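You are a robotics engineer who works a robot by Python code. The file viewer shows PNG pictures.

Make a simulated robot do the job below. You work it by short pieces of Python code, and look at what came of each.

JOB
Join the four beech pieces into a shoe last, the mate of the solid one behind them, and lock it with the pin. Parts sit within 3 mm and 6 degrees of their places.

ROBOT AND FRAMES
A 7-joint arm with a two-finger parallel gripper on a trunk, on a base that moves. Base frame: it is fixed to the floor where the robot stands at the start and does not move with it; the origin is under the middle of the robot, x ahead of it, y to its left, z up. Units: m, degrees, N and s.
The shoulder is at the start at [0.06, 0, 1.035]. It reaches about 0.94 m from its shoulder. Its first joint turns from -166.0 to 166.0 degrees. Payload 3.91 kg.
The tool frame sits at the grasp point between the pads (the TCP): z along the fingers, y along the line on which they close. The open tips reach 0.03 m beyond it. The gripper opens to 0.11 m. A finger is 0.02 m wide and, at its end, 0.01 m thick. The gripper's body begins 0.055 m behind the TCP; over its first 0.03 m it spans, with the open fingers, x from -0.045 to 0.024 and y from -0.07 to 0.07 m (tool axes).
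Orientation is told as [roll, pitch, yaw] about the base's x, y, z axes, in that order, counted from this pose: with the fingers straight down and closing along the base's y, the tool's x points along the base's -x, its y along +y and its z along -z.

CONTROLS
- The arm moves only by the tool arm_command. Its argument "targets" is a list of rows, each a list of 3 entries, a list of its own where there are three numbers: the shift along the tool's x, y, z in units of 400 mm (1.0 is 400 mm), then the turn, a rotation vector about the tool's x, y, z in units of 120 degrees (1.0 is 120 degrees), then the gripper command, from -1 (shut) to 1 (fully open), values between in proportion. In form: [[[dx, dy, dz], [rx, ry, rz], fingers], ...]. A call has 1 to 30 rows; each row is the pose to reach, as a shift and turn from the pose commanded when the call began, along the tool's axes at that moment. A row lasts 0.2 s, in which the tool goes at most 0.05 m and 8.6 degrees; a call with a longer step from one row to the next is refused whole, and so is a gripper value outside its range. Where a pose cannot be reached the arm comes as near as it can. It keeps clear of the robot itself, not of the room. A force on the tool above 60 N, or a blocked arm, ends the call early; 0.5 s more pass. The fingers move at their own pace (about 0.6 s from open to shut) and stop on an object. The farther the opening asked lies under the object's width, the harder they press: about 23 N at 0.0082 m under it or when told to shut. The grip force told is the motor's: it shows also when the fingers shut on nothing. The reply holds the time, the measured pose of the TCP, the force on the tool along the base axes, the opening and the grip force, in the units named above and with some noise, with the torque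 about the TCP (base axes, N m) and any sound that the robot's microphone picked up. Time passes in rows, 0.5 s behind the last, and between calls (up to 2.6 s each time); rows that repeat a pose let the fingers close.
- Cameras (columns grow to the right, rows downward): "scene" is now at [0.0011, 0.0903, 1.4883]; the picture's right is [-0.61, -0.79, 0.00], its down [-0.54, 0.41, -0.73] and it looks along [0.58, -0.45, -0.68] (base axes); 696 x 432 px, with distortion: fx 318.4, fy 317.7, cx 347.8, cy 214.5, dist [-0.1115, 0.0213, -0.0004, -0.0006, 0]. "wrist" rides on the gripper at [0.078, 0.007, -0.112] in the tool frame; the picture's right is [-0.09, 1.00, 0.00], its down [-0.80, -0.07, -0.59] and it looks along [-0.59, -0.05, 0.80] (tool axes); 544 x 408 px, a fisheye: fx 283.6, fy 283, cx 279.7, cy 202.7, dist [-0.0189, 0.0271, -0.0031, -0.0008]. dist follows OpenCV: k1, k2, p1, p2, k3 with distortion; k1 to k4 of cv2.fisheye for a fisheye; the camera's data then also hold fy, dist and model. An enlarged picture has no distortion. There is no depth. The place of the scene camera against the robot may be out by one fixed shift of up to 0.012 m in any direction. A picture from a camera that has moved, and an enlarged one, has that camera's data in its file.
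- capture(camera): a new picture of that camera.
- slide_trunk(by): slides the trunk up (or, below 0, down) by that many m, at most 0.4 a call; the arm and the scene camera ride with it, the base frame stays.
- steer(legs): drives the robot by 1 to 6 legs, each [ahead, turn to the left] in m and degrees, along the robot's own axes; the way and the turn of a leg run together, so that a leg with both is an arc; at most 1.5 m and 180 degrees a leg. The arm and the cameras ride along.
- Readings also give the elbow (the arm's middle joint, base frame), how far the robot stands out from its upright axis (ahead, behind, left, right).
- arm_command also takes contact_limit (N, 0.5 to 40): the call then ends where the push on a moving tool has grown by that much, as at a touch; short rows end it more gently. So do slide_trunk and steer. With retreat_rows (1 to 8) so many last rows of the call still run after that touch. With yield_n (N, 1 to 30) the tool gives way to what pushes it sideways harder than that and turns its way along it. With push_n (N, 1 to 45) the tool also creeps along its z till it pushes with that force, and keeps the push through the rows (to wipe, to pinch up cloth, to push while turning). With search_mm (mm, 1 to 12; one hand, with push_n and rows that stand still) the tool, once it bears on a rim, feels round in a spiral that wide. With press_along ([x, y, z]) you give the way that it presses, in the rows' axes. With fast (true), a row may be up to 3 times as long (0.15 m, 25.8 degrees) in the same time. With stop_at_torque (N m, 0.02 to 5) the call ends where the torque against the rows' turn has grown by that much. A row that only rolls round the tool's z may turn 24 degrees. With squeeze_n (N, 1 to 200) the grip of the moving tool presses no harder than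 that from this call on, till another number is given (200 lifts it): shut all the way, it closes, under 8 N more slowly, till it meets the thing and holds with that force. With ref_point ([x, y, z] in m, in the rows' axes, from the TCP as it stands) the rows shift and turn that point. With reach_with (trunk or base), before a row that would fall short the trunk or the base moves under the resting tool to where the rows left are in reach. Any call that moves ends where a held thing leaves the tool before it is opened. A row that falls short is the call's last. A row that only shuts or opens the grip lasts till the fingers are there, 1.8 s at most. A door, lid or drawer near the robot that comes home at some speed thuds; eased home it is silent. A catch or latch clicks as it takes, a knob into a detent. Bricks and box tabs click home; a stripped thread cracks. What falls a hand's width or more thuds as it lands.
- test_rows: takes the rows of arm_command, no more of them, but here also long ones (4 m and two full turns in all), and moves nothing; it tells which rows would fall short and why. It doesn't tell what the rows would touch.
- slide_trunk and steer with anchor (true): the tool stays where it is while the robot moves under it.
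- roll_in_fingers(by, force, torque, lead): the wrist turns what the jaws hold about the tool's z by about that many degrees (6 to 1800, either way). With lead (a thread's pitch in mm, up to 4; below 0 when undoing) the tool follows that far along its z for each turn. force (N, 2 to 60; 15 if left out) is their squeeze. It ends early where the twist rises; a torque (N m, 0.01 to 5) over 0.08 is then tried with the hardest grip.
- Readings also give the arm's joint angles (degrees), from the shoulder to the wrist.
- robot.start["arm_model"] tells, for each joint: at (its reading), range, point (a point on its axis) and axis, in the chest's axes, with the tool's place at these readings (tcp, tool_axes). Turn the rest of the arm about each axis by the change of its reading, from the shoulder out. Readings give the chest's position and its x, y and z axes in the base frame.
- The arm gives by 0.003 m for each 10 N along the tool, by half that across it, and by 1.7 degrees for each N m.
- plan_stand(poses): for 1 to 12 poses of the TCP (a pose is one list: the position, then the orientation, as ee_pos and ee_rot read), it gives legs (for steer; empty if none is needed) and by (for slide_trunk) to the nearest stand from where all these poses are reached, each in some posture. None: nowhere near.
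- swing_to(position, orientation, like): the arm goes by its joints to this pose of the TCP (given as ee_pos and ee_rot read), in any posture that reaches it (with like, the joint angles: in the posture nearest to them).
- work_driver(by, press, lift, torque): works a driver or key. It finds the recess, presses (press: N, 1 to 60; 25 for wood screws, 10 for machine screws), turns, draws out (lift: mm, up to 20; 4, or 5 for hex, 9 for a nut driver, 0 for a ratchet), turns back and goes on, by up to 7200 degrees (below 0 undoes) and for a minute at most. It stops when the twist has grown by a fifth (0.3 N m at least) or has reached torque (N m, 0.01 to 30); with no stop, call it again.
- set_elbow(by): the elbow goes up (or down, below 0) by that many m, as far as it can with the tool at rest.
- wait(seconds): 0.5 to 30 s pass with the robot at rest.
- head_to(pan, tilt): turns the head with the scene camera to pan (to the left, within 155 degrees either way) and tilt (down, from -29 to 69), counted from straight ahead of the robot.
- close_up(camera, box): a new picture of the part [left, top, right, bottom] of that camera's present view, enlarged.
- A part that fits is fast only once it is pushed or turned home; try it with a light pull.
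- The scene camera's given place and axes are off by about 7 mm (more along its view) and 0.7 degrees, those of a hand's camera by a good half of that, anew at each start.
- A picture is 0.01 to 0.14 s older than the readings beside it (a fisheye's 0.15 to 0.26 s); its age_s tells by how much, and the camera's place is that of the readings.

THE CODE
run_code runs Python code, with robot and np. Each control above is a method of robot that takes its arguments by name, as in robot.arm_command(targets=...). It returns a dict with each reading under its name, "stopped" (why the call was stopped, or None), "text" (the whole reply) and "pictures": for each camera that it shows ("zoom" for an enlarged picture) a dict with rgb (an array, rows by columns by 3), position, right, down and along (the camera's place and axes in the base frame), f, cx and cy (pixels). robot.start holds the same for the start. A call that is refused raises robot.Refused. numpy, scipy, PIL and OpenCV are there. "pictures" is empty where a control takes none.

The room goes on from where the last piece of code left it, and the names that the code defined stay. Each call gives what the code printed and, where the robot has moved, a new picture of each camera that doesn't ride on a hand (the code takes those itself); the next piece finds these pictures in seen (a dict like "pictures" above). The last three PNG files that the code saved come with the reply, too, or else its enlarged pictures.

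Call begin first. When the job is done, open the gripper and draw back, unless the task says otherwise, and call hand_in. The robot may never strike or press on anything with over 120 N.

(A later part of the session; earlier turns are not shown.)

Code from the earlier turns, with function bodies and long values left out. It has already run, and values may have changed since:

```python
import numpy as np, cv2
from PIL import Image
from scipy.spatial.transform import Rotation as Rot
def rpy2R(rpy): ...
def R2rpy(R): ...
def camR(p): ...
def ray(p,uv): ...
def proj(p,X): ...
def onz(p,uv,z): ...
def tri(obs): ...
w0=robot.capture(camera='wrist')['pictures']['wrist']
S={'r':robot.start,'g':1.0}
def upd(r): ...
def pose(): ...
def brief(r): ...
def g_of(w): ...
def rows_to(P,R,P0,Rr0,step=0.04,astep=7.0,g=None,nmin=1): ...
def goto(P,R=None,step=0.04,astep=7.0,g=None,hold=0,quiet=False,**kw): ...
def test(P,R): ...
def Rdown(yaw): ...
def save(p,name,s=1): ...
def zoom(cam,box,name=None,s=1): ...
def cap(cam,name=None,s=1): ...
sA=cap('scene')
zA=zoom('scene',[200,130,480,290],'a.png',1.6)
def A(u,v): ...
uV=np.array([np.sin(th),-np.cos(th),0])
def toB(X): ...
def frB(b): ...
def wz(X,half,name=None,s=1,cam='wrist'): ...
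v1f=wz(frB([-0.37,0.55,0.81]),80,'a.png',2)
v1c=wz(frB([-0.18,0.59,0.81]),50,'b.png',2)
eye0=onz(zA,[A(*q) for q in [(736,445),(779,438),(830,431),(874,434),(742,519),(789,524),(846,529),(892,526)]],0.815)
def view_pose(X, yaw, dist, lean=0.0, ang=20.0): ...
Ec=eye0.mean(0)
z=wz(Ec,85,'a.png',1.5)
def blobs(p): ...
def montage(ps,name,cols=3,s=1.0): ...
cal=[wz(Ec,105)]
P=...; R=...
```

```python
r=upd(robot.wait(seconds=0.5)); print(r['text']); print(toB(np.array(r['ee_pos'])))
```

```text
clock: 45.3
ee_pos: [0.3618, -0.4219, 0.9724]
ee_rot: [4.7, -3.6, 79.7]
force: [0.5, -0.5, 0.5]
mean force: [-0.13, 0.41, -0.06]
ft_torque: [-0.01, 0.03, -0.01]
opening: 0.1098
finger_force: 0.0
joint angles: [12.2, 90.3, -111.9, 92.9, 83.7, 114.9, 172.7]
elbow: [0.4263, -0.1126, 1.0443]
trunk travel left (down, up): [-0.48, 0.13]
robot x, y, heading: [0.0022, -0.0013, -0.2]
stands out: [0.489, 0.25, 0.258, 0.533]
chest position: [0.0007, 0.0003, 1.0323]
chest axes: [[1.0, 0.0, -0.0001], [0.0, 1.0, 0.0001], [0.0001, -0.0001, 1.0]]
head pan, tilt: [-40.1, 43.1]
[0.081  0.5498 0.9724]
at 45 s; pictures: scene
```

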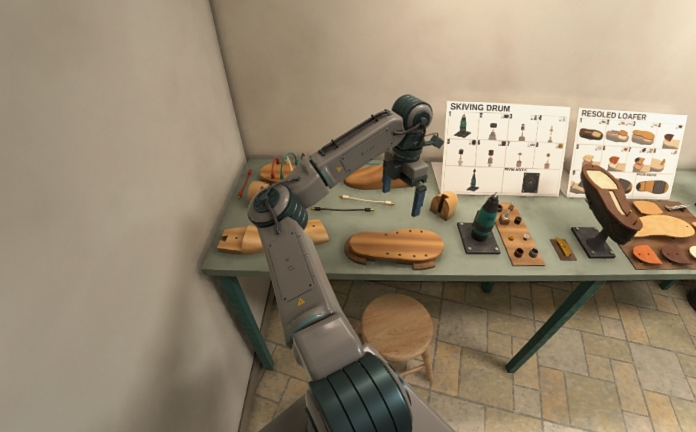

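```python
def goto(P,R=None,step=0.04,astep=7.0,g=None,hold=0,quiet=False,check=True,**kw):
    if g is not None: S['g']=g
    for it in range(8):
        P0,Rr0=pose()
        Rt=Rr0 if R is None else R
        rows=rows_to(P,Rt,P0,Rr0,step,astep)
        last=len(rows)+hold<=30
        rows=rows+[rows[-1]]*hold if last else rows[:min(28,len(rows)-1)]
        if check:
            t=robot.test_rows(targets=rows)['text']
            if 'every row is in reach' not in t: raise RuntimeError('reach: '+t)
        r=upd(robot.arm_command(targets=rows,**kw))
        if r['stopped'] or last: break
    P1,R1=pose(); e=np.linalg.norm(P1-P); ea=np.degrees(Rot.from_matrix(R1.T@Rt).magnitude())
    if not quiet or r['stopped']: brief(r)
    if not r['stopped'] and (e>0.006 or ea>2): print('OFF TARGET',e,ea)
    return r
P,R=pose()
goto(P+[0,0,0.05],Rdown(-220),check=False)
upd(robot.set_elbow(by=0.15)); print(S['r']['joint angles'],S['r']['elbow'])
goto(P+[0,0,0.05],Rdown(-130))
upd(robot.set_elbow(by=0.2)); print(S['r']['joint angles'],S['r']['elbow'])
goto(P+[0,0,0.05],Rdown(-41)); print(S['r']['joint angles'],S['r']['elbow'])
```

```text
t 47.5 pos [0.3613, -0.422, 1.0218] rot [-0.1, 0.3, 140.4] F [0.0, 0.3, 0.1] T [-0.01, 0.02, 0.0] open 0.1098 ff 0.0 stop None
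    ["joints allow a turn about the tool's z of: [60.0, -330.0]"]
[14.3, 36.7, -58.9, 94.6, 33.8, 67.9, 138.5] [0.2876, -0.0906, 1.3275]
t 52.2 pos [0.3627, -0.4207, 1.0216] rot [0.0, -0.2, -129.9] F [-0.2, 0.2, -0.6] T [0.03, -0.01, 0.02] open 0.1098 ff 0.1 stop None
    ["joints allow a turn about the tool's z of: [140.0, -290.0]"]
[33.7, 27.2, -28.0, 94.1, 13.8, 62.1, 64.5] [0.2178, -0.1266, 1.3582]
t 56.0 pos [0.3612, -0.4213, 1.0223] rot [-0.2, -0.1, -41.0] F [-0.2, 0.8, -0.1] T [0.02, -0.02, 0.0] open 0.1098 ff 0.0 stop None
    ["joints allow a turn about the tool's z of: [230.0, -210.0]"]
[46.7, 25.1, -10.1, 94.4, 4.6, 60.9, -17.1] [0.187, -0.1454, 1.363]
at 56 s; pictures: scene
```

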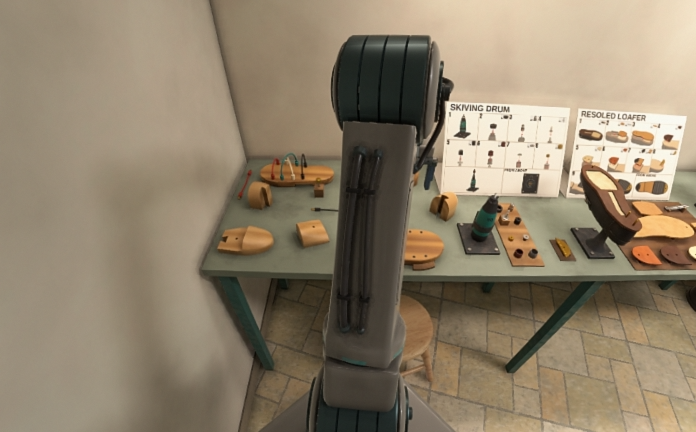

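```python
cal=cal[:6]
for yaw,dist,lean in [(-41,0.40,-10),(10,0.28,0),(49,0.30,10),(-41,0.27,-12)]:
    P,R=view_pose(Ec,yaw,dist,lean); P[2]=max(P[2],0.95)
    r=goto(P,R,hold=3,quiet=True)
    if r['stopped']: break
    upd(robot.wait(seconds=0.5))
    cal.append(wz(Ec,105))
from scipy.optimize import least_squares, linear_sum_assignment
def match(c,E):
    b=blobs(c); pr=proj(c,E); 
    best=None
    for k in range(len(b)):
      for j in range(len(pr)):
        off=b[k]-pr[j]
        if np.linalg.norm(off)>60: continue
        D=np.linalg.norm((pr+off)[:,None]-b[None],axis=2); sc=np.minimum(D.min(1),20).sum()
        if best is None or sc<best[0]: best=(sc,D)
    D=best[1]; return [(j,b[D[j].argmin()]) for j in range(len(pr)) if D[j].min()<18]
obs=[match(c,eye0) for c in cal]; print([len(o) for o in obs])
def corr(c,x,mode):
    q=dict(c)
    if mode=='cam':
        Rc=camR(c); q['position']=c['position']+Rc@x[:3]; Rn=Rc@Rot.from_rotvec(x[3:6]).as_matrix()
    else:
        Rc=c['ee_R']@Rct0; q['position']=c['ee_pos']+c['ee_R']@tct0+Rc@x[:3]; Rn=Rc@Rot.from_rotvec(x[3:6]).as_matrix()
    q['right'],q['down'],q['along']=Rn.T; return q
Rct0=Rot.from_matrix([c['ee_R'].T@camR(c) for c in cal]).mean().as_matrix(); tct0=np.mean([c['ee_R'].T@(c['position']-c['ee_pos']) for c in cal],0)
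for mode in ('cam','ee'):
    def res(x):
        E=x[6:].reshape(-1,3); o=[]
        for c,ob in zip(cal,obs):
            pr=proj(corr(c,x,mode),E)
            o+= [pr[j]-uv for j,uv in ob]
        return np.concatenate(o)
    s=least_squares(res,np.r_[np.zeros(6),eye0.ravel()],x_scale=0.001)
    print(mode,np.sqrt(np.mean(s.fun**2)),s.x[:3],np.degrees(s.x[3:6])); print(toB(s.x[6:].reshape(-1,3)))
    k=0
    for ob in obs: print('   ',s.fun[k:k+2*len(ob)].reshape(-1,2).mean(0).round(1),end=''); k+=2*len(ob)
    print()
    if mode=='cam': xcam=s.x[:6].copy(); eyes=s.x[6:].reshape(-1,3)
    else: xee=s.x[:6].copy()
```

```text
Traceback (most recent call last):
  File "code17", line 20, in <module>
    obs=[match(c,eye0) for c in cal]; print([len(o) for o in obs])
         ~~~~~^^^^^^^^
  File "code17", line 19, in match
    D=best[1]; return [(j,b[D[j].argmin()]) for j in range(len(pr)) if D[j].min()<18]
      ~~~~^^^
TypeError: 'NoneType' object is not subscriptable
at 67 s; pictures: scene, 101_zoom.png, 106_zoom.png, 111_zoom.png
```

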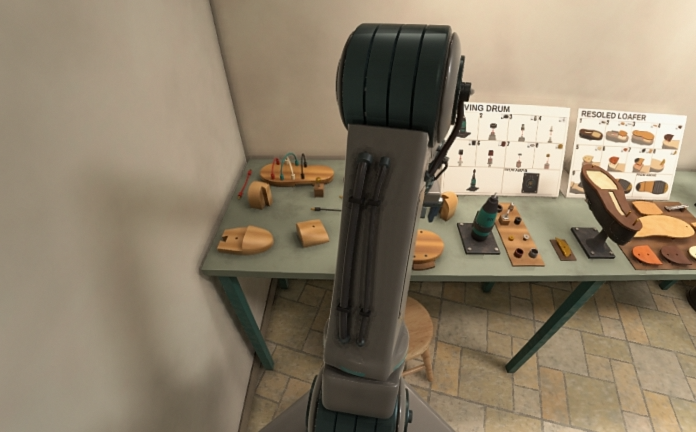

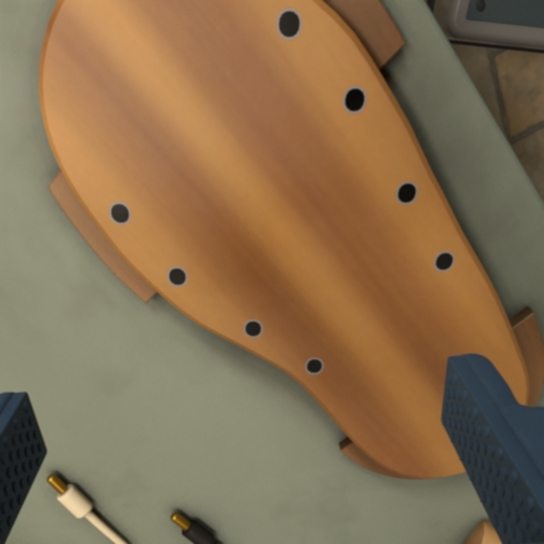

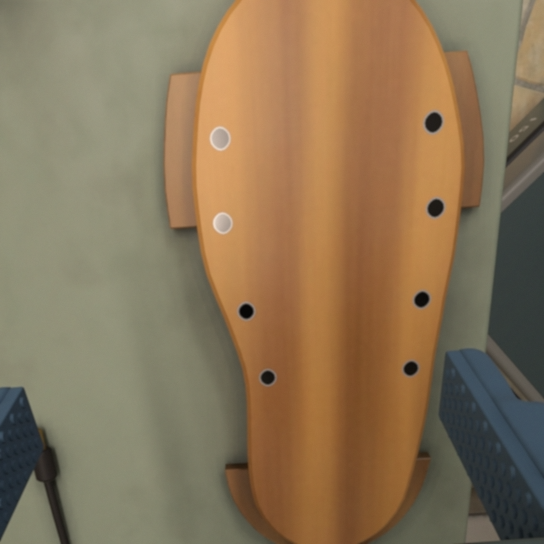

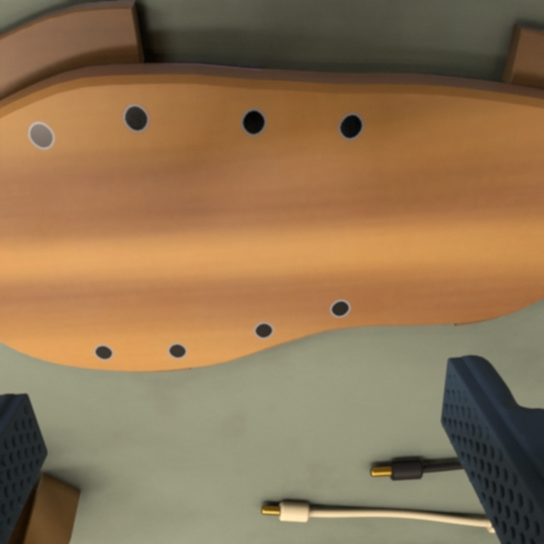

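```python
for c in cal:
    b=blobs(c); print(len(b), b.mean(0) if len(b) else None, proj(c,eye0).mean(0))
print(tri([(c,blobs(c).mean(0)) for c in cal if len(blobs(c))==8]),Ec)
save(cal[6],'a.png')
```

```text
8 [210.2674 230.3943] [265.6195 293.278 ]
8 [209.0625 214.9296] [267.5281 295.7549]
8 [162.9438 289.0141] [263.716  293.7817]
8 [185.6467 346.7033] [265.3837 295.1999]
8 [237.2784 377.4895] [268.6609 293.7265]
8 [347.7631 311.2075] [269.2085 299.3054]
8 [224.047  256.8452] [265.2146 296.9869]
8 [294.558  219.8573] [267.3677 293.5448]
8 [331.9191 255.6128] [266.1023 296.0473]
8 [208.0105 230.1793] [267.5092 290.789 ]
(array([ 0.3132, -0.4131,  0.8202]), array([0.0027, 0.0024, 0.0045, 0.0048, 0.006 , 0.0068, 0.0035, 0.0034, 0.0047, 0.0018])) [ 0.3518 -0.4222  0.815 ]
at 67 s; pictures: a.png
```

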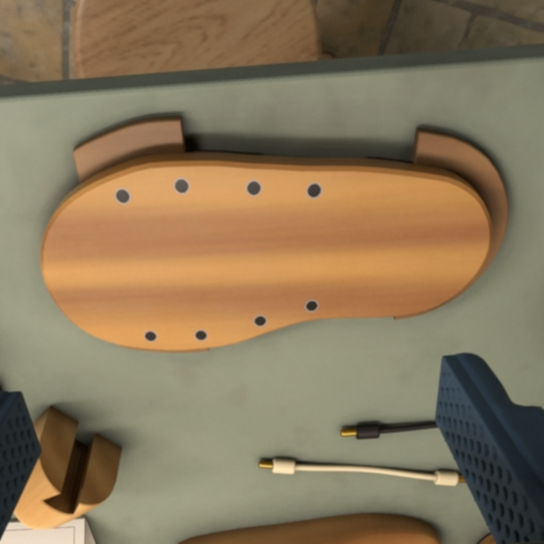

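```python
eye1=eye0-Ec+tri([(c,blobs(c).mean(0)) for c in cal])[0]
obs=[match(c,eye1) for c in cal]; print([len(o) for o in obs])
def corr(c,x,mode):
    q=dict(c)
    if mode=='cam':
        Rc=camR(c); q['position']=c['position']+Rc@x[:3]; Rn=Rc@Rot.from_rotvec(x[3:6]).as_matrix()
    else:
        Rc=c['ee_R']@Rct0; q['position']=c['ee_pos']+c['ee_R']@tct0+Rc@x[:3]; Rn=Rc@Rot.from_rotvec(x[3:6]).as_matrix()
    q['right'],q['down'],q['along']=Rn.T; return q
Rct0=Rot.from_matrix([c['ee_R'].T@camR(c) for c in cal]).mean().as_matrix(); tct0=np.mean([c['ee_R'].T@(c['position']-c['ee_pos']) for c in cal],0)
for mode in ('cam','ee'):
    def res(x):
        E=x[6:].reshape(-1,3); o=[]
        for c,ob in zip(cal,obs):
            pr=proj(corr(c,x,mode),E)
            o+= [pr[j]-uv for j,uv in ob]
        return np.concatenate(o)
    s=least_squares(res,np.r_[np.zeros(6),eye1.ravel()],x_scale=0.001)
    print(mode,np.sqrt(np.mean(s.fun**2)),s.x[:3],np.degrees(s.x[3:6])); print(toB(s.x[6:].reshape(-1,3)))
    k=0
    for ob in obs: print('   ',s.fun[k:k+2*len(ob)].reshape(-1,2).mean(0).round(1),end=''); k+=2*len(ob)
    print()
    if mode=='cam': xcam=s.x[:6].copy(); eyes=s.x[6:].reshape(-1,3)
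    else: xee=s.x[:6].copy()
print([c['f'] for c in cal])
```

```text
[8, 8, 8, 8, 8, 8, 8, 6, 8, 8]
cam 1.271081085888517 [ 0.0016 -0.0019 -0.0002] [-0.1706  0.2439  1.402 ]
[[0.0547 0.5407 0.827 ]
 [0.0862 0.5474 0.827 ]
 [0.1235 0.5533 0.827 ]
 [0.1545 0.5504 0.8269]
 [0.0518 0.4741 0.8269]
 [0.0829 0.4695 0.8269]
 [0.12   0.4643 0.8262]
 [0.1513 0.4659 0.8262]]
    [ 0.7 -1.3]    [-0.2 -1. ]    [1.6 1.6]    [-0.4  0.2]    [ 0. -1.]    [0.6 0.5]    [0.3 0.1]    [-1.7 -3.1]    [-0.6  2.6]    [-0.6  0.8]
ee 1.2684461469920998 [ 0.0061  0.0023 -0.006 ] [ 0.2272 -0.7277  1.4178]
[[0.0542 0.5406 0.8285]
 [0.0863 0.5471 0.8284]
 [0.1244 0.5528 0.8282]
 [0.1561 0.5495 0.828 ]
 [0.0508 0.4729 0.8288]
 [0.0824 0.4679 0.8288]
 [0.1197 0.4625 0.829 ]
 [0.1515 0.4638 0.8289]]
    [-1.4 -0.6]    [-1.2  0. ]    [-1.8 -0.6]    [1.9 1.4]    [-0.  -0.3]    [1.  0.4]    [ 1.1 -0.5]    [0.1 2. ]    [-1.9 -0.4]    [ 2.5 -0.9]
[617.1, 615.1, 614.8, 616.1, 616.1, 585.4, 614.8, 615.1, 617.1, 614.2]
at 67 s; pictures: none, as the robot has not moved
```

```python
obs=[match(corr(c,xcam,'cam'),eyes) for c in cal]; print([len(o) for o in obs])
def corr2(c,x,w):
    q=dict(c)
    Rc1=camR(c); U,_,Vt=np.linalg.svd(Rc1); Rc1=U@Vt
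    Rc2=c['ee_R']@Rct0; p1=c['position']; p2=c['ee_pos']+c['ee_R']@tct0
    Rc=Rc1@Rot.from_rotvec(w*Rot.from_matrix(Rc1.T@Rc2).as_rotvec()).as_matrix(); pp=p1+(p2-p1)*w
    q['position']=pp+Rc@x[:3]; Rn=Rc@Rot.from_rotvec(x[3:6]).as_matrix()
    q['right'],q['down'],q['along']=Rn.T; q['f']=c['f']*(1+x[6])
    return q
for w in (0,0.5,1):
  for fs in (0,1):
    def res(x):
        E=x[7:].reshape(-1,3); o=[]
        for c,ob in zip(cal,obs):
            pr=proj(corr2(c,x,w),E)
            o+= [pr[j]-uv for j,uv in ob]
        return np.r_[np.concatenate(o),x[6]*(1e5 if not fs else 1)]
    s=least_squares(res,np.r_[np.zeros(7),eyes.ravel()],x_scale=0.001)
    print(w,fs,np.sqrt(np.mean(s.fun**2)).round(3),s.x[:3],np.degrees(s.x[3:6]),s.x[6].round(4),toB(s.x[7:].reshape(-1,3)).mean(0))
    print('   ',s.fun[:-1].reshape(len(cal),8,2).mean(1).round(1).tolist(), 'within',s.fun[:-1].reshape(len(cal),8,2).std(1).mean().round(2))
```

```text
[8, 8, 8, 8, 8, 8, 8, 8, 8, 8]
0 0 1.401 [ 0.0013 -0.0027  0.0003] [-0.2805  0.3353  1.2913] 0.0 [0.1031 0.5083 0.8268]
    [[0.9, -1.1], [0.1, -0.9], [1.6, 1.7], [-0.6, 0.2], [-0.2, -1.1], [0.6, 0.7], [0.3, -0.1], [-1.6, -3.4], [-0.7, 3.0], [-0.4, 1.2]] within 0.4
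0 1 1.363 [ 0.0014 -0.0017 -0.0022] [0.0738 0.322  1.2716] 0.0217 [0.103  0.5086 0.8267]
    [[0.9, -1.1], [0.1, -0.9], [1.6, 1.6], [-0.8, 0.2], [-0.3, -0.8], [0.6, 0.3], [0.3, -0.2], [-1.7, -3.2], [-0.4, 2.9], [-0.3, 1.3]] within 0.41
0.5 0 0.749 [ 0.0037 -0.0006 -0.0016] [-0.0321 -0.2108  1.4347] 0.0 [0.103  0.5078 0.8276]
    [[-0.3, -0.9], [-0.6, -0.5], [-0.1, 0.5], [0.7, 0.8], [-0.1, -0.6], [0.7, 0.3], [0.7, -0.3], [-0.8, -0.5], [-1.2, 1.2], [1.1, 0.1]] within 0.26
0.5 1 0.722 [ 0.0037 -0.     -0.0032] [ 0.1897 -0.2202  1.4279] 0.0134 [0.103  0.508  0.8276]
    [[-0.3, -0.9], [-0.6, -0.5], [-0.2, 0.5], [0.5, 0.9], [-0.2, -0.5], [0.7, 0.0], [0.7, -0.4], [-0.8, -0.5], [-1.0, 1.2], [1.1, 0.1]] within 0.27
1 0 1.298 [ 0.0061  0.0026 -0.0063] [ 0.2679 -0.7782  1.5768] 0.0 [0.1032 0.507  0.8285]
    [[-1.5, -0.7], [-1.3, -0.0], [-1.8, -0.6], [1.9, 1.4], [0.1, -0.3], [1.0, 0.3], [1.1, -0.5], [-0.0, 2.1], [-1.8, -0.6], [2.5, -1.1]] within 0.33
1 1 1.297 [ 0.0061  0.0027 -0.0067] [ 0.3209 -0.7807  1.5764] 0.0032 [0.1032 0.5071 0.8285]
    [[-1.5, -0.7], [-1.3, -0.0], [-1.8, -0.6], [1.9, 1.4], [0.1, -0.2], [1.0, 0.3], [1.1, -0.5], [-0.0, 2.1], [-1.7, -0.6], [2.5, -1.1]] within 0.33
at 67 s; pictures: none, as the robot has not moved
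```

```python
def res(x):
    E=x[7:].reshape(-1,3); o=[]
    for c,ob in zip(cal,obs):
        pr=proj(corr2(c,x,0.5),E); o+= [pr[j]-uv for j,uv in ob]
    return np.r_[np.concatenate(o),x[6]*1e5]
s=least_squares(res,np.r_[np.zeros(7),eyes.ravel()],x_scale=0.001); XC=s.x[:7].copy(); XC[6]=0; eyes=s.x[7:].reshape(-1,3)
Rct=Rct0@Rot.from_rotvec(XC[3:6]).as_matrix(); tct=tct0+Rct0@XC[:3]; print(tct,Rct)
def fix(c):
    q=corr2(c,XC,0.5); q['T_R']=camR(q)@Rct.T; q['T_p']=q['position']-q['T_R']@tct; return q
def wcap(name=None,s=1):
    p=cap('wrist',name,s); p['ee_pos'],p['ee_R']=pose(); return fix(p)
def snap(X,half,name=None,s=1):
    p=wcap(); uv=proj(p,X)
    cx=np.clip(uv[0],half,544-half); cy=np.clip(uv[1],half,408-half)
    z=zoom('wrist',[cx-half,cy-half,cx+half,cy+half],name,s); z['ee_pos'],z['ee_R']=pose()
    return fix(z)
def look(X,yaw,dist,lean=0,ang=20,zmin=0.94):
    P,R=view_pose(X,yaw,dist,lean,ang)
    assert P[2]>=zmin,(toB(P))
    r=goto(P,R,hold=3,quiet=True); assert not r['stopped']
    upd(robot.wait(seconds=0.5)); print('at',toB(P),S['r']['joint angles'])
def grid(p,name,s=2,step=50,pts=None):
    im=cv2.resize(p['rgb'],None,fx=s,fy=s,interpolation=cv2.INTER_CUBIC).copy()
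    if pts is not None:
        for q in np.atleast_2d(pts): cv2.drawMarker(im,(int(round((q[0]+.5)*s-.5)),int(round((q[1]+.5)*s-.5))),(0,0,255),cv2.MARKER_CROSS,9,1)
    Image.fromarray(im).save(name)
v1f=fix(v1f); v1c=fix(v1c)
print(toB(onz(v1f,[(230,275),(365,150)],0.825)))
Fc=onz(v1f,(230,275),0.825)
P,R=pose(); goto(P+[0,0,0.04],Rdown(-41),quiet=True)
look(Fc+0.04*uV,-41,0.28,0,20); f1=snap(Fc+0.012*uV,100,'a.png',2)
look(Fc,30,0.28,-5,20); f2=snap(Fc+0.012*uV,100,'b.png',2)
```

```text
[ 0.0794  0.0108 -0.1122] [[-0.1108 -0.7978 -0.5926]
 [ 0.9938 -0.0961 -0.0563]
 [-0.012  -0.5951  0.8035]]
[[-0.369   0.5351  0.825 ]
 [-0.4144  0.5     0.825 ]]
at [-0.322   0.5173  0.9761] [6.2, 32.3, -5.5, 89.9, 3.4, 57.9, 28.3]
at [-0.3375  0.5316  0.974 ] [19.2, 34.0, 12.1, 88.6, -4.1, 54.3, -37.1]
at 75 s; pictures: scene, a.png, b.png
```

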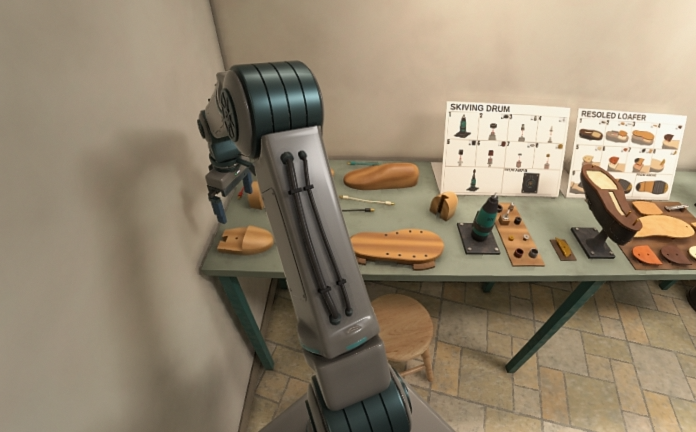

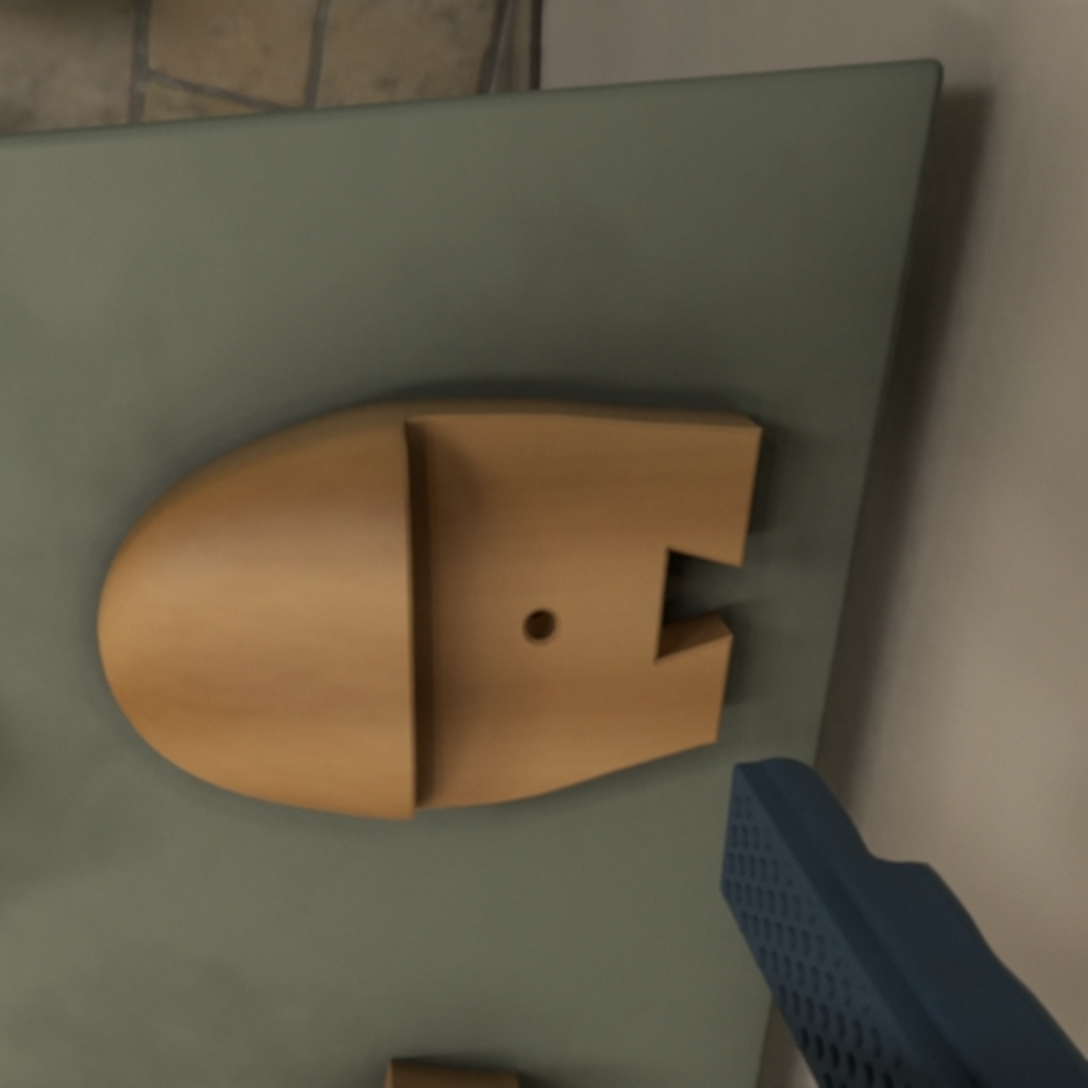

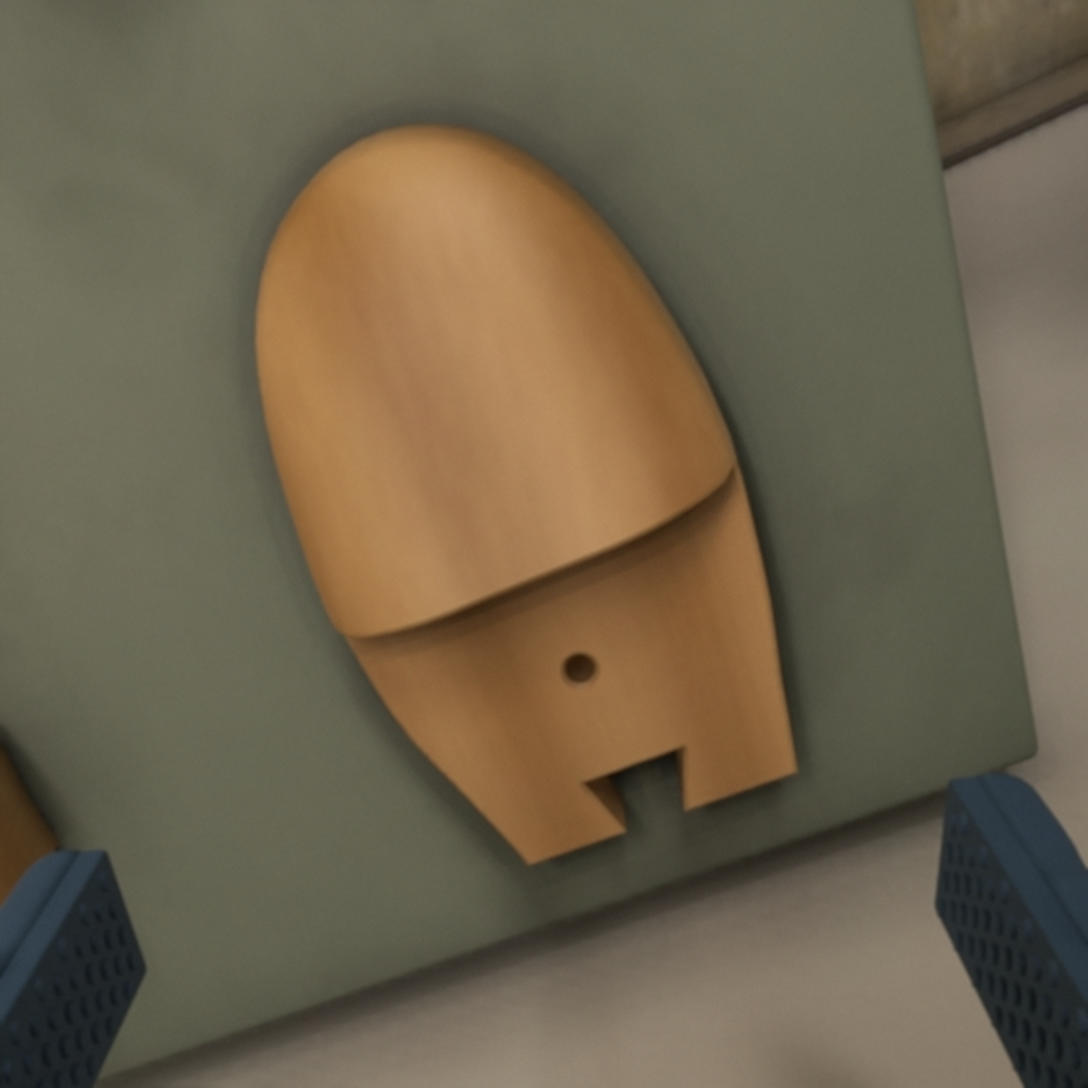

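```python
def H(u,v,s=2): return ((u+.5)/s-.5,(v+.5)/s-.5)
pts=dict(hole=[(460,551),(540,625),(580,668)],c_near=[(732,300),(762,428),(797,771)],m_near=[(704,476),(741,567),(686,811)],i_near=[(617,453),(668,548),(685,746)],i_far=[(597,599),(656,662),(582,783)],m_far=[(690,567),(733,635),(627,831)],c_far=[(667,701),(717,741),(531,865)],s_near=[(311,289),(406,422),(735,466)])
FP={}
for k,v in pts.items():
    X,e=tri([(p,H(*q)) for p,q in zip((v1f,f1,f2),v)]); FP[k]=X; print(k,toB(X),e)
print('corner',[ (toB(x[0]),x[1]) for x in [tri([(f1,H(940,62)),(f2,H(1036,755))])]])
Wc=frB([-0.36,0.70,0.85])
P,R=pose(); goto(P+[0,0,0.04],R,quiet=True)
look(Wc,30,0.27,0,20); m1=snap(Wc,75,'a.png',2)
look(Wc,-41,0.27,0,25); m2=snap(Wc,75,'b.png',2)
```

```text
hole [-0.3684  0.5336  0.8225] [0.0022 0.0011 0.0012]
c_near [-0.4149  0.4986  0.8204] [0.0022 0.001  0.0013]
m_near [-0.4125  0.5259  0.8222] [0.0023 0.0011 0.0014]
i_near [-0.3963  0.52    0.8225] [0.0025 0.0011 0.0015]
i_far [-0.3946  0.5451  0.8223] [0.0024 0.001  0.0015]
m_far [-0.4119  0.5412  0.8215] [0.0027 0.0011 0.0018]
c_far [-0.4097  0.5659  0.8227] [0.0026 0.001  0.0018]
s_near [-0.342   0.4885  0.8265] [0.0018 0.0013 0.0005]
corner [(array([-0.4472,  0.4422,  0.8024]), array([0.0003, 0.0003]))]
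Traceback (most recent call last):
  File "code22", line 10, in <module>
    look(Wc,30,0.27,0,20); m1=snap(Wc,75,'a.png',2)
    ~~~~^^^^^^^^^^^^^^^^^
  File "code21", line 21, in look
    r=goto(P,R,hold=3,quiet=True); assert not r['stopped']
  File "code16", line 12, in goto
    if 'every row is in reach' not in t: raise RuntimeError('reach: '+t)
                                         ^^^^^^^^^^^^^^^^^^^^^^^^^^^^^^^
RuntimeError: reach: would fall short: row 5, 6, 7, 8 (row 5: the arm is stretched; short by 0.009 m and 0.0 degrees; the last pose is in reach with the trunk moved by 0.05 m; with reach_with the robot looks for a place from which the rows are in reach)
at 76 s; pictures: scene
```

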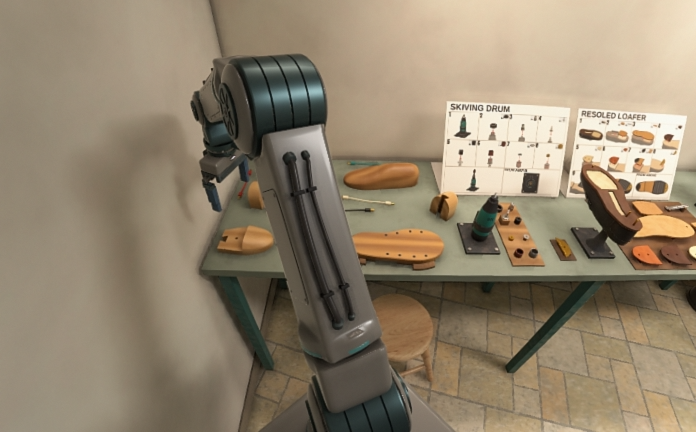

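```python
upd(robot.slide_trunk(by=0.08,anchor=True)); brief(S['r']); print(S['r']['joint angles'],S['r']['chest position'])
for b in ([-0.35,0.68,0.85],[-0.35,0.68,0.98],[-0.35,0.70,0.85],[-0.35,0.72,0.85]):
    print(b,end=' '); test(frB(b),Rdown(0))
print('stool feet',onz(w0,np.array([(562,66),(420,30)])/2,0.0))
```

```text
t 77.3 pos [0.6232, -0.0938, 1.0118] rot [0.2, -5.0, 30.1] F [0.0, -0.2, 0.4] T [-0.03, -0.02, -0.01] open 0.1098 ff 0.0 stop None
[19.4, 36.9, 12.6, 90.8, -5.4, 49.4, -36.2] [0.0, 0.0001, 1.1132]
[-0.35, 0.68, 0.85] every row is in reach
[-0.35, 0.68, 0.98] every row is in reach
[-0.35, 0.7, 0.85] every row is in reach
[-0.35, 0.72, 0.85] would fall short: row 5 (row 5: the arm is stretched; short by 0.013 m and 2.0 degrees; no clear posture reaches the last pose from here; it does with the base 0.1 m ahead and 0.0 to the left; it does with the tool turned by [0.0, -30.0, 0.0] degrees about the base axes; with reach_with the robot looks for a place from which the rows are in reach)
stool feet [[ 0.2033 -0.241   0.    ]
 [ 0.0872 -0.5161  0.    ]]
at 77 s; pictures: scene
```

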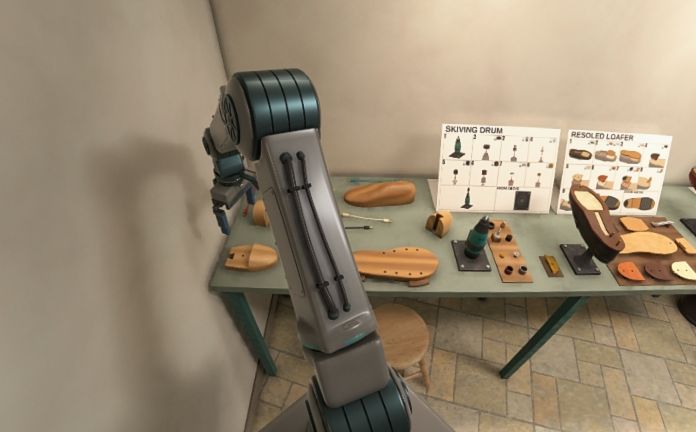

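```python
Wc=frB([-0.355,0.695,0.845])
look(Wc,10,0.27,-5,25); m1=snap(Wc,75,'a.png',2)
look(Wc,-41,0.27,0,28); m2=snap(Wc,75,'b.png',2)
```

```text
at [-0.3137  0.6705  0.9741] [20.9, 55.7, 6.1, 60.2, -3.1, 59.8, -26.3]
at [-0.348   0.6462  0.9714] [11.2, 57.4, -5.9, 56.9, 5.3, 66.0, 24.3]
at 82 s; pictures: scene, a.png, b.png
```

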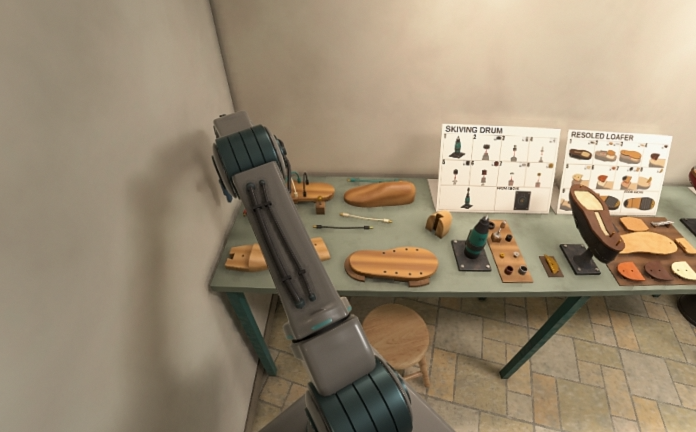

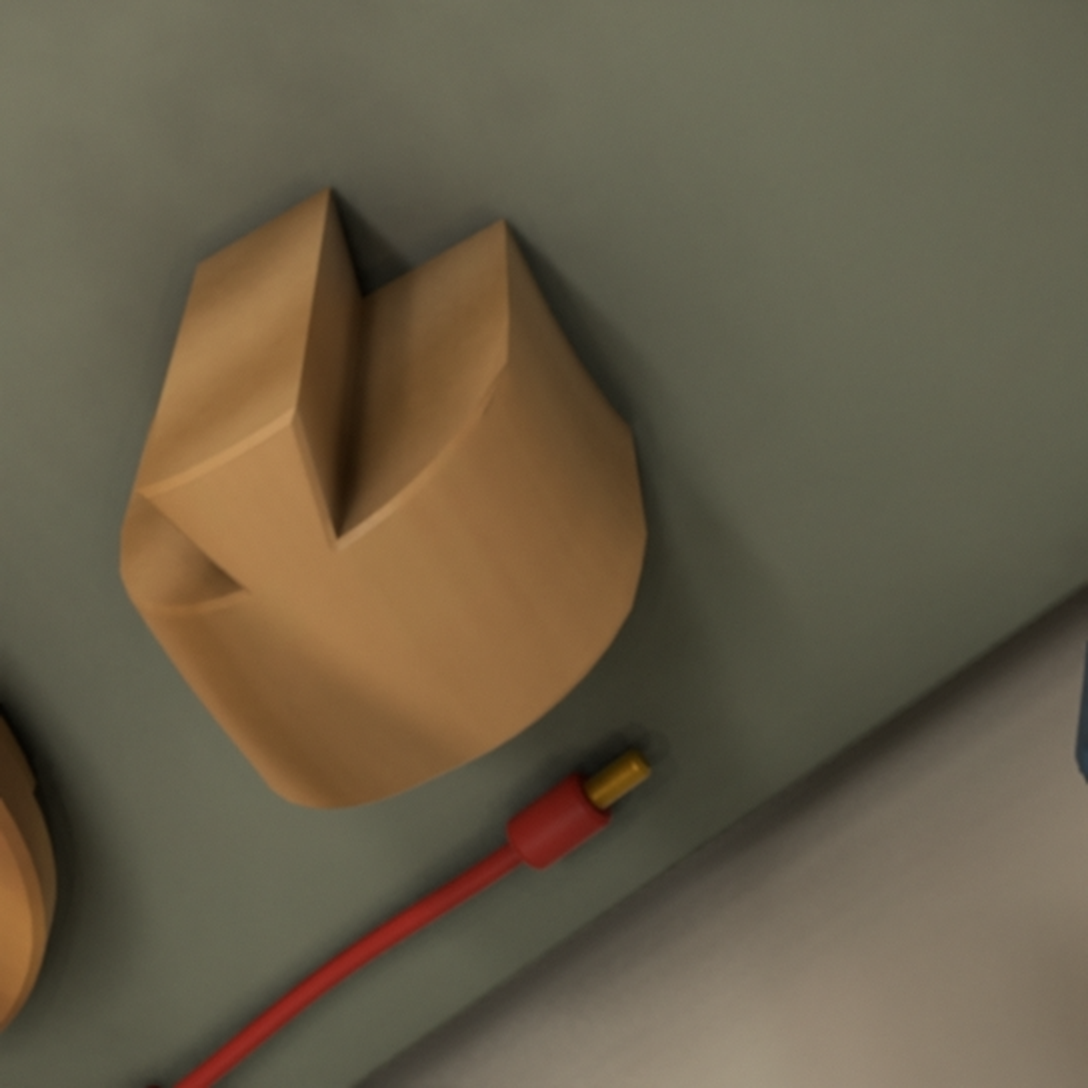

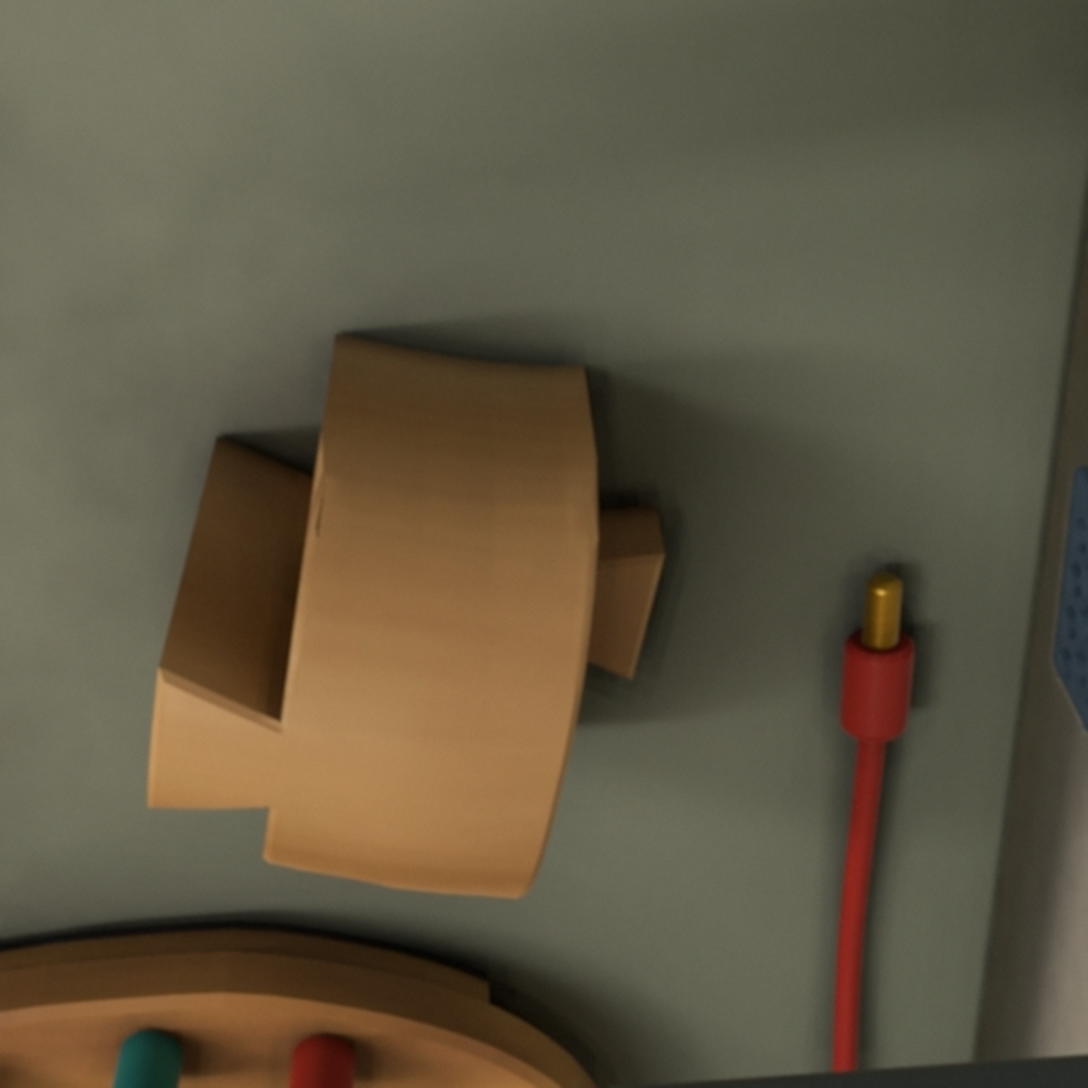

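```python
def T2(pics,pts):
    out={}
    for k,v in pts.items():
        X,e=tri([(p,H(*q)) for p,q in zip(pics,v) if q is not None]); out[k]=X; print(k,toB(X),e)
    return out
WP=T2((m1,m2),dict(tb_near=[(330,188),(220,436)],body_rear_near=[(504,220),(338,335)],body_front_near=[(631,430),(585,369)],tt_near=[(295,412),(160,671)],tt_far=[(141,492),(149,806)],root_near=[(338,543),(282,727)],root_far=[(246,592),(270,808)],plug=[(643,762),(884,576)]))
ZT=0.802
print('low dovetail',toB(onz(m2,[H(665,555),H(632,679)],ZT+0.02)),toB(onz(m2,H(657,510),ZT)))
print('tall bottom',toB(onz(m1,[H(330,188),H(198,266),H(364,296),H(504,220)],ZT)))
print('bench left edge',toB(onz(m1,[H(1087,585),H(385,1080)],ZT)),toB(onz(m2,[H(1086,200),H(975,1050)],ZT)))
print('front edge',toB(onz(f1,[H(0,133),H(935,58)],ZT)))
Cc=frB([-0.16,0.55,0.82])
look(Cc,-41,0.27,0,20); c1=snap(Cc,75,'a.png',2)
look(Cc,70,0.27,0,25); c2=snap(Cc,75,'b.png',2)
look(Cc,0,0.27,0,25); look(Cc,-110,0.27,0,28); c3=snap(Cc,75,'c.png',2)
```

```text
tb_near [-0.306   0.6872  0.8012] [0.0005 0.0005]
body_rear_near [-0.3273  0.6726  0.8015] [0.0005 0.0005]
body_front_near [-0.365   0.6819  0.8024] [0.0007 0.0007]
tt_near [-0.3055  0.6873  0.8748] [0.0002 0.0002]
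tt_far [-0.2992  0.7086  0.8736] [0.0004 0.0004]
root_near [-0.3199  0.6962  0.8765] [0.0005 0.0005]
root_far [-0.3161  0.709   0.8764] [0.0003 0.0003]
plug [-0.4118  0.7222  0.8063] [0.0002 0.0002]
low dovetail [[-0.3748  0.7061  0.822 ]
 [-0.3684  0.7279  0.822 ]] [-0.3752  0.7082  0.802 ]
tall bottom [[-0.3056  0.6864  0.802 ]
 [-0.299   0.7088  0.802 ]
 [-0.3198  0.6949  0.802 ]
 [-0.327   0.672   0.802 ]]
bench left edge [[-0.4416  0.6461  0.802 ]
 [-0.4357  0.8173  0.802 ]] [[-0.4414  0.665   0.802 ]
 [-0.4335  0.8356  0.802 ]]
front edge [[-0.269   0.4326  0.802 ]
 [-0.4461  0.4413  0.802 ]]
at [-0.153   0.5357  0.9617] [22.8, 34.4, -6.5, 104.8, 5.4, 41.1, 8.7]
at [-0.1288  0.5695  0.9527] [46.3, 40.2, 20.6, 98.6, -18.8, 44.6, -86.5]
at [-0.131   0.5273  0.9527] [32.9, 34.0, 3.3, 107.4, -2.7, 38.7, -28.2]
at [-0.203   0.526   0.9464] [3.7, 38.7, -24.5, 104.1, 22.7, 42.0, 69.5]
at 97 s; pictures: scene, a.png, b.png, c.png
```

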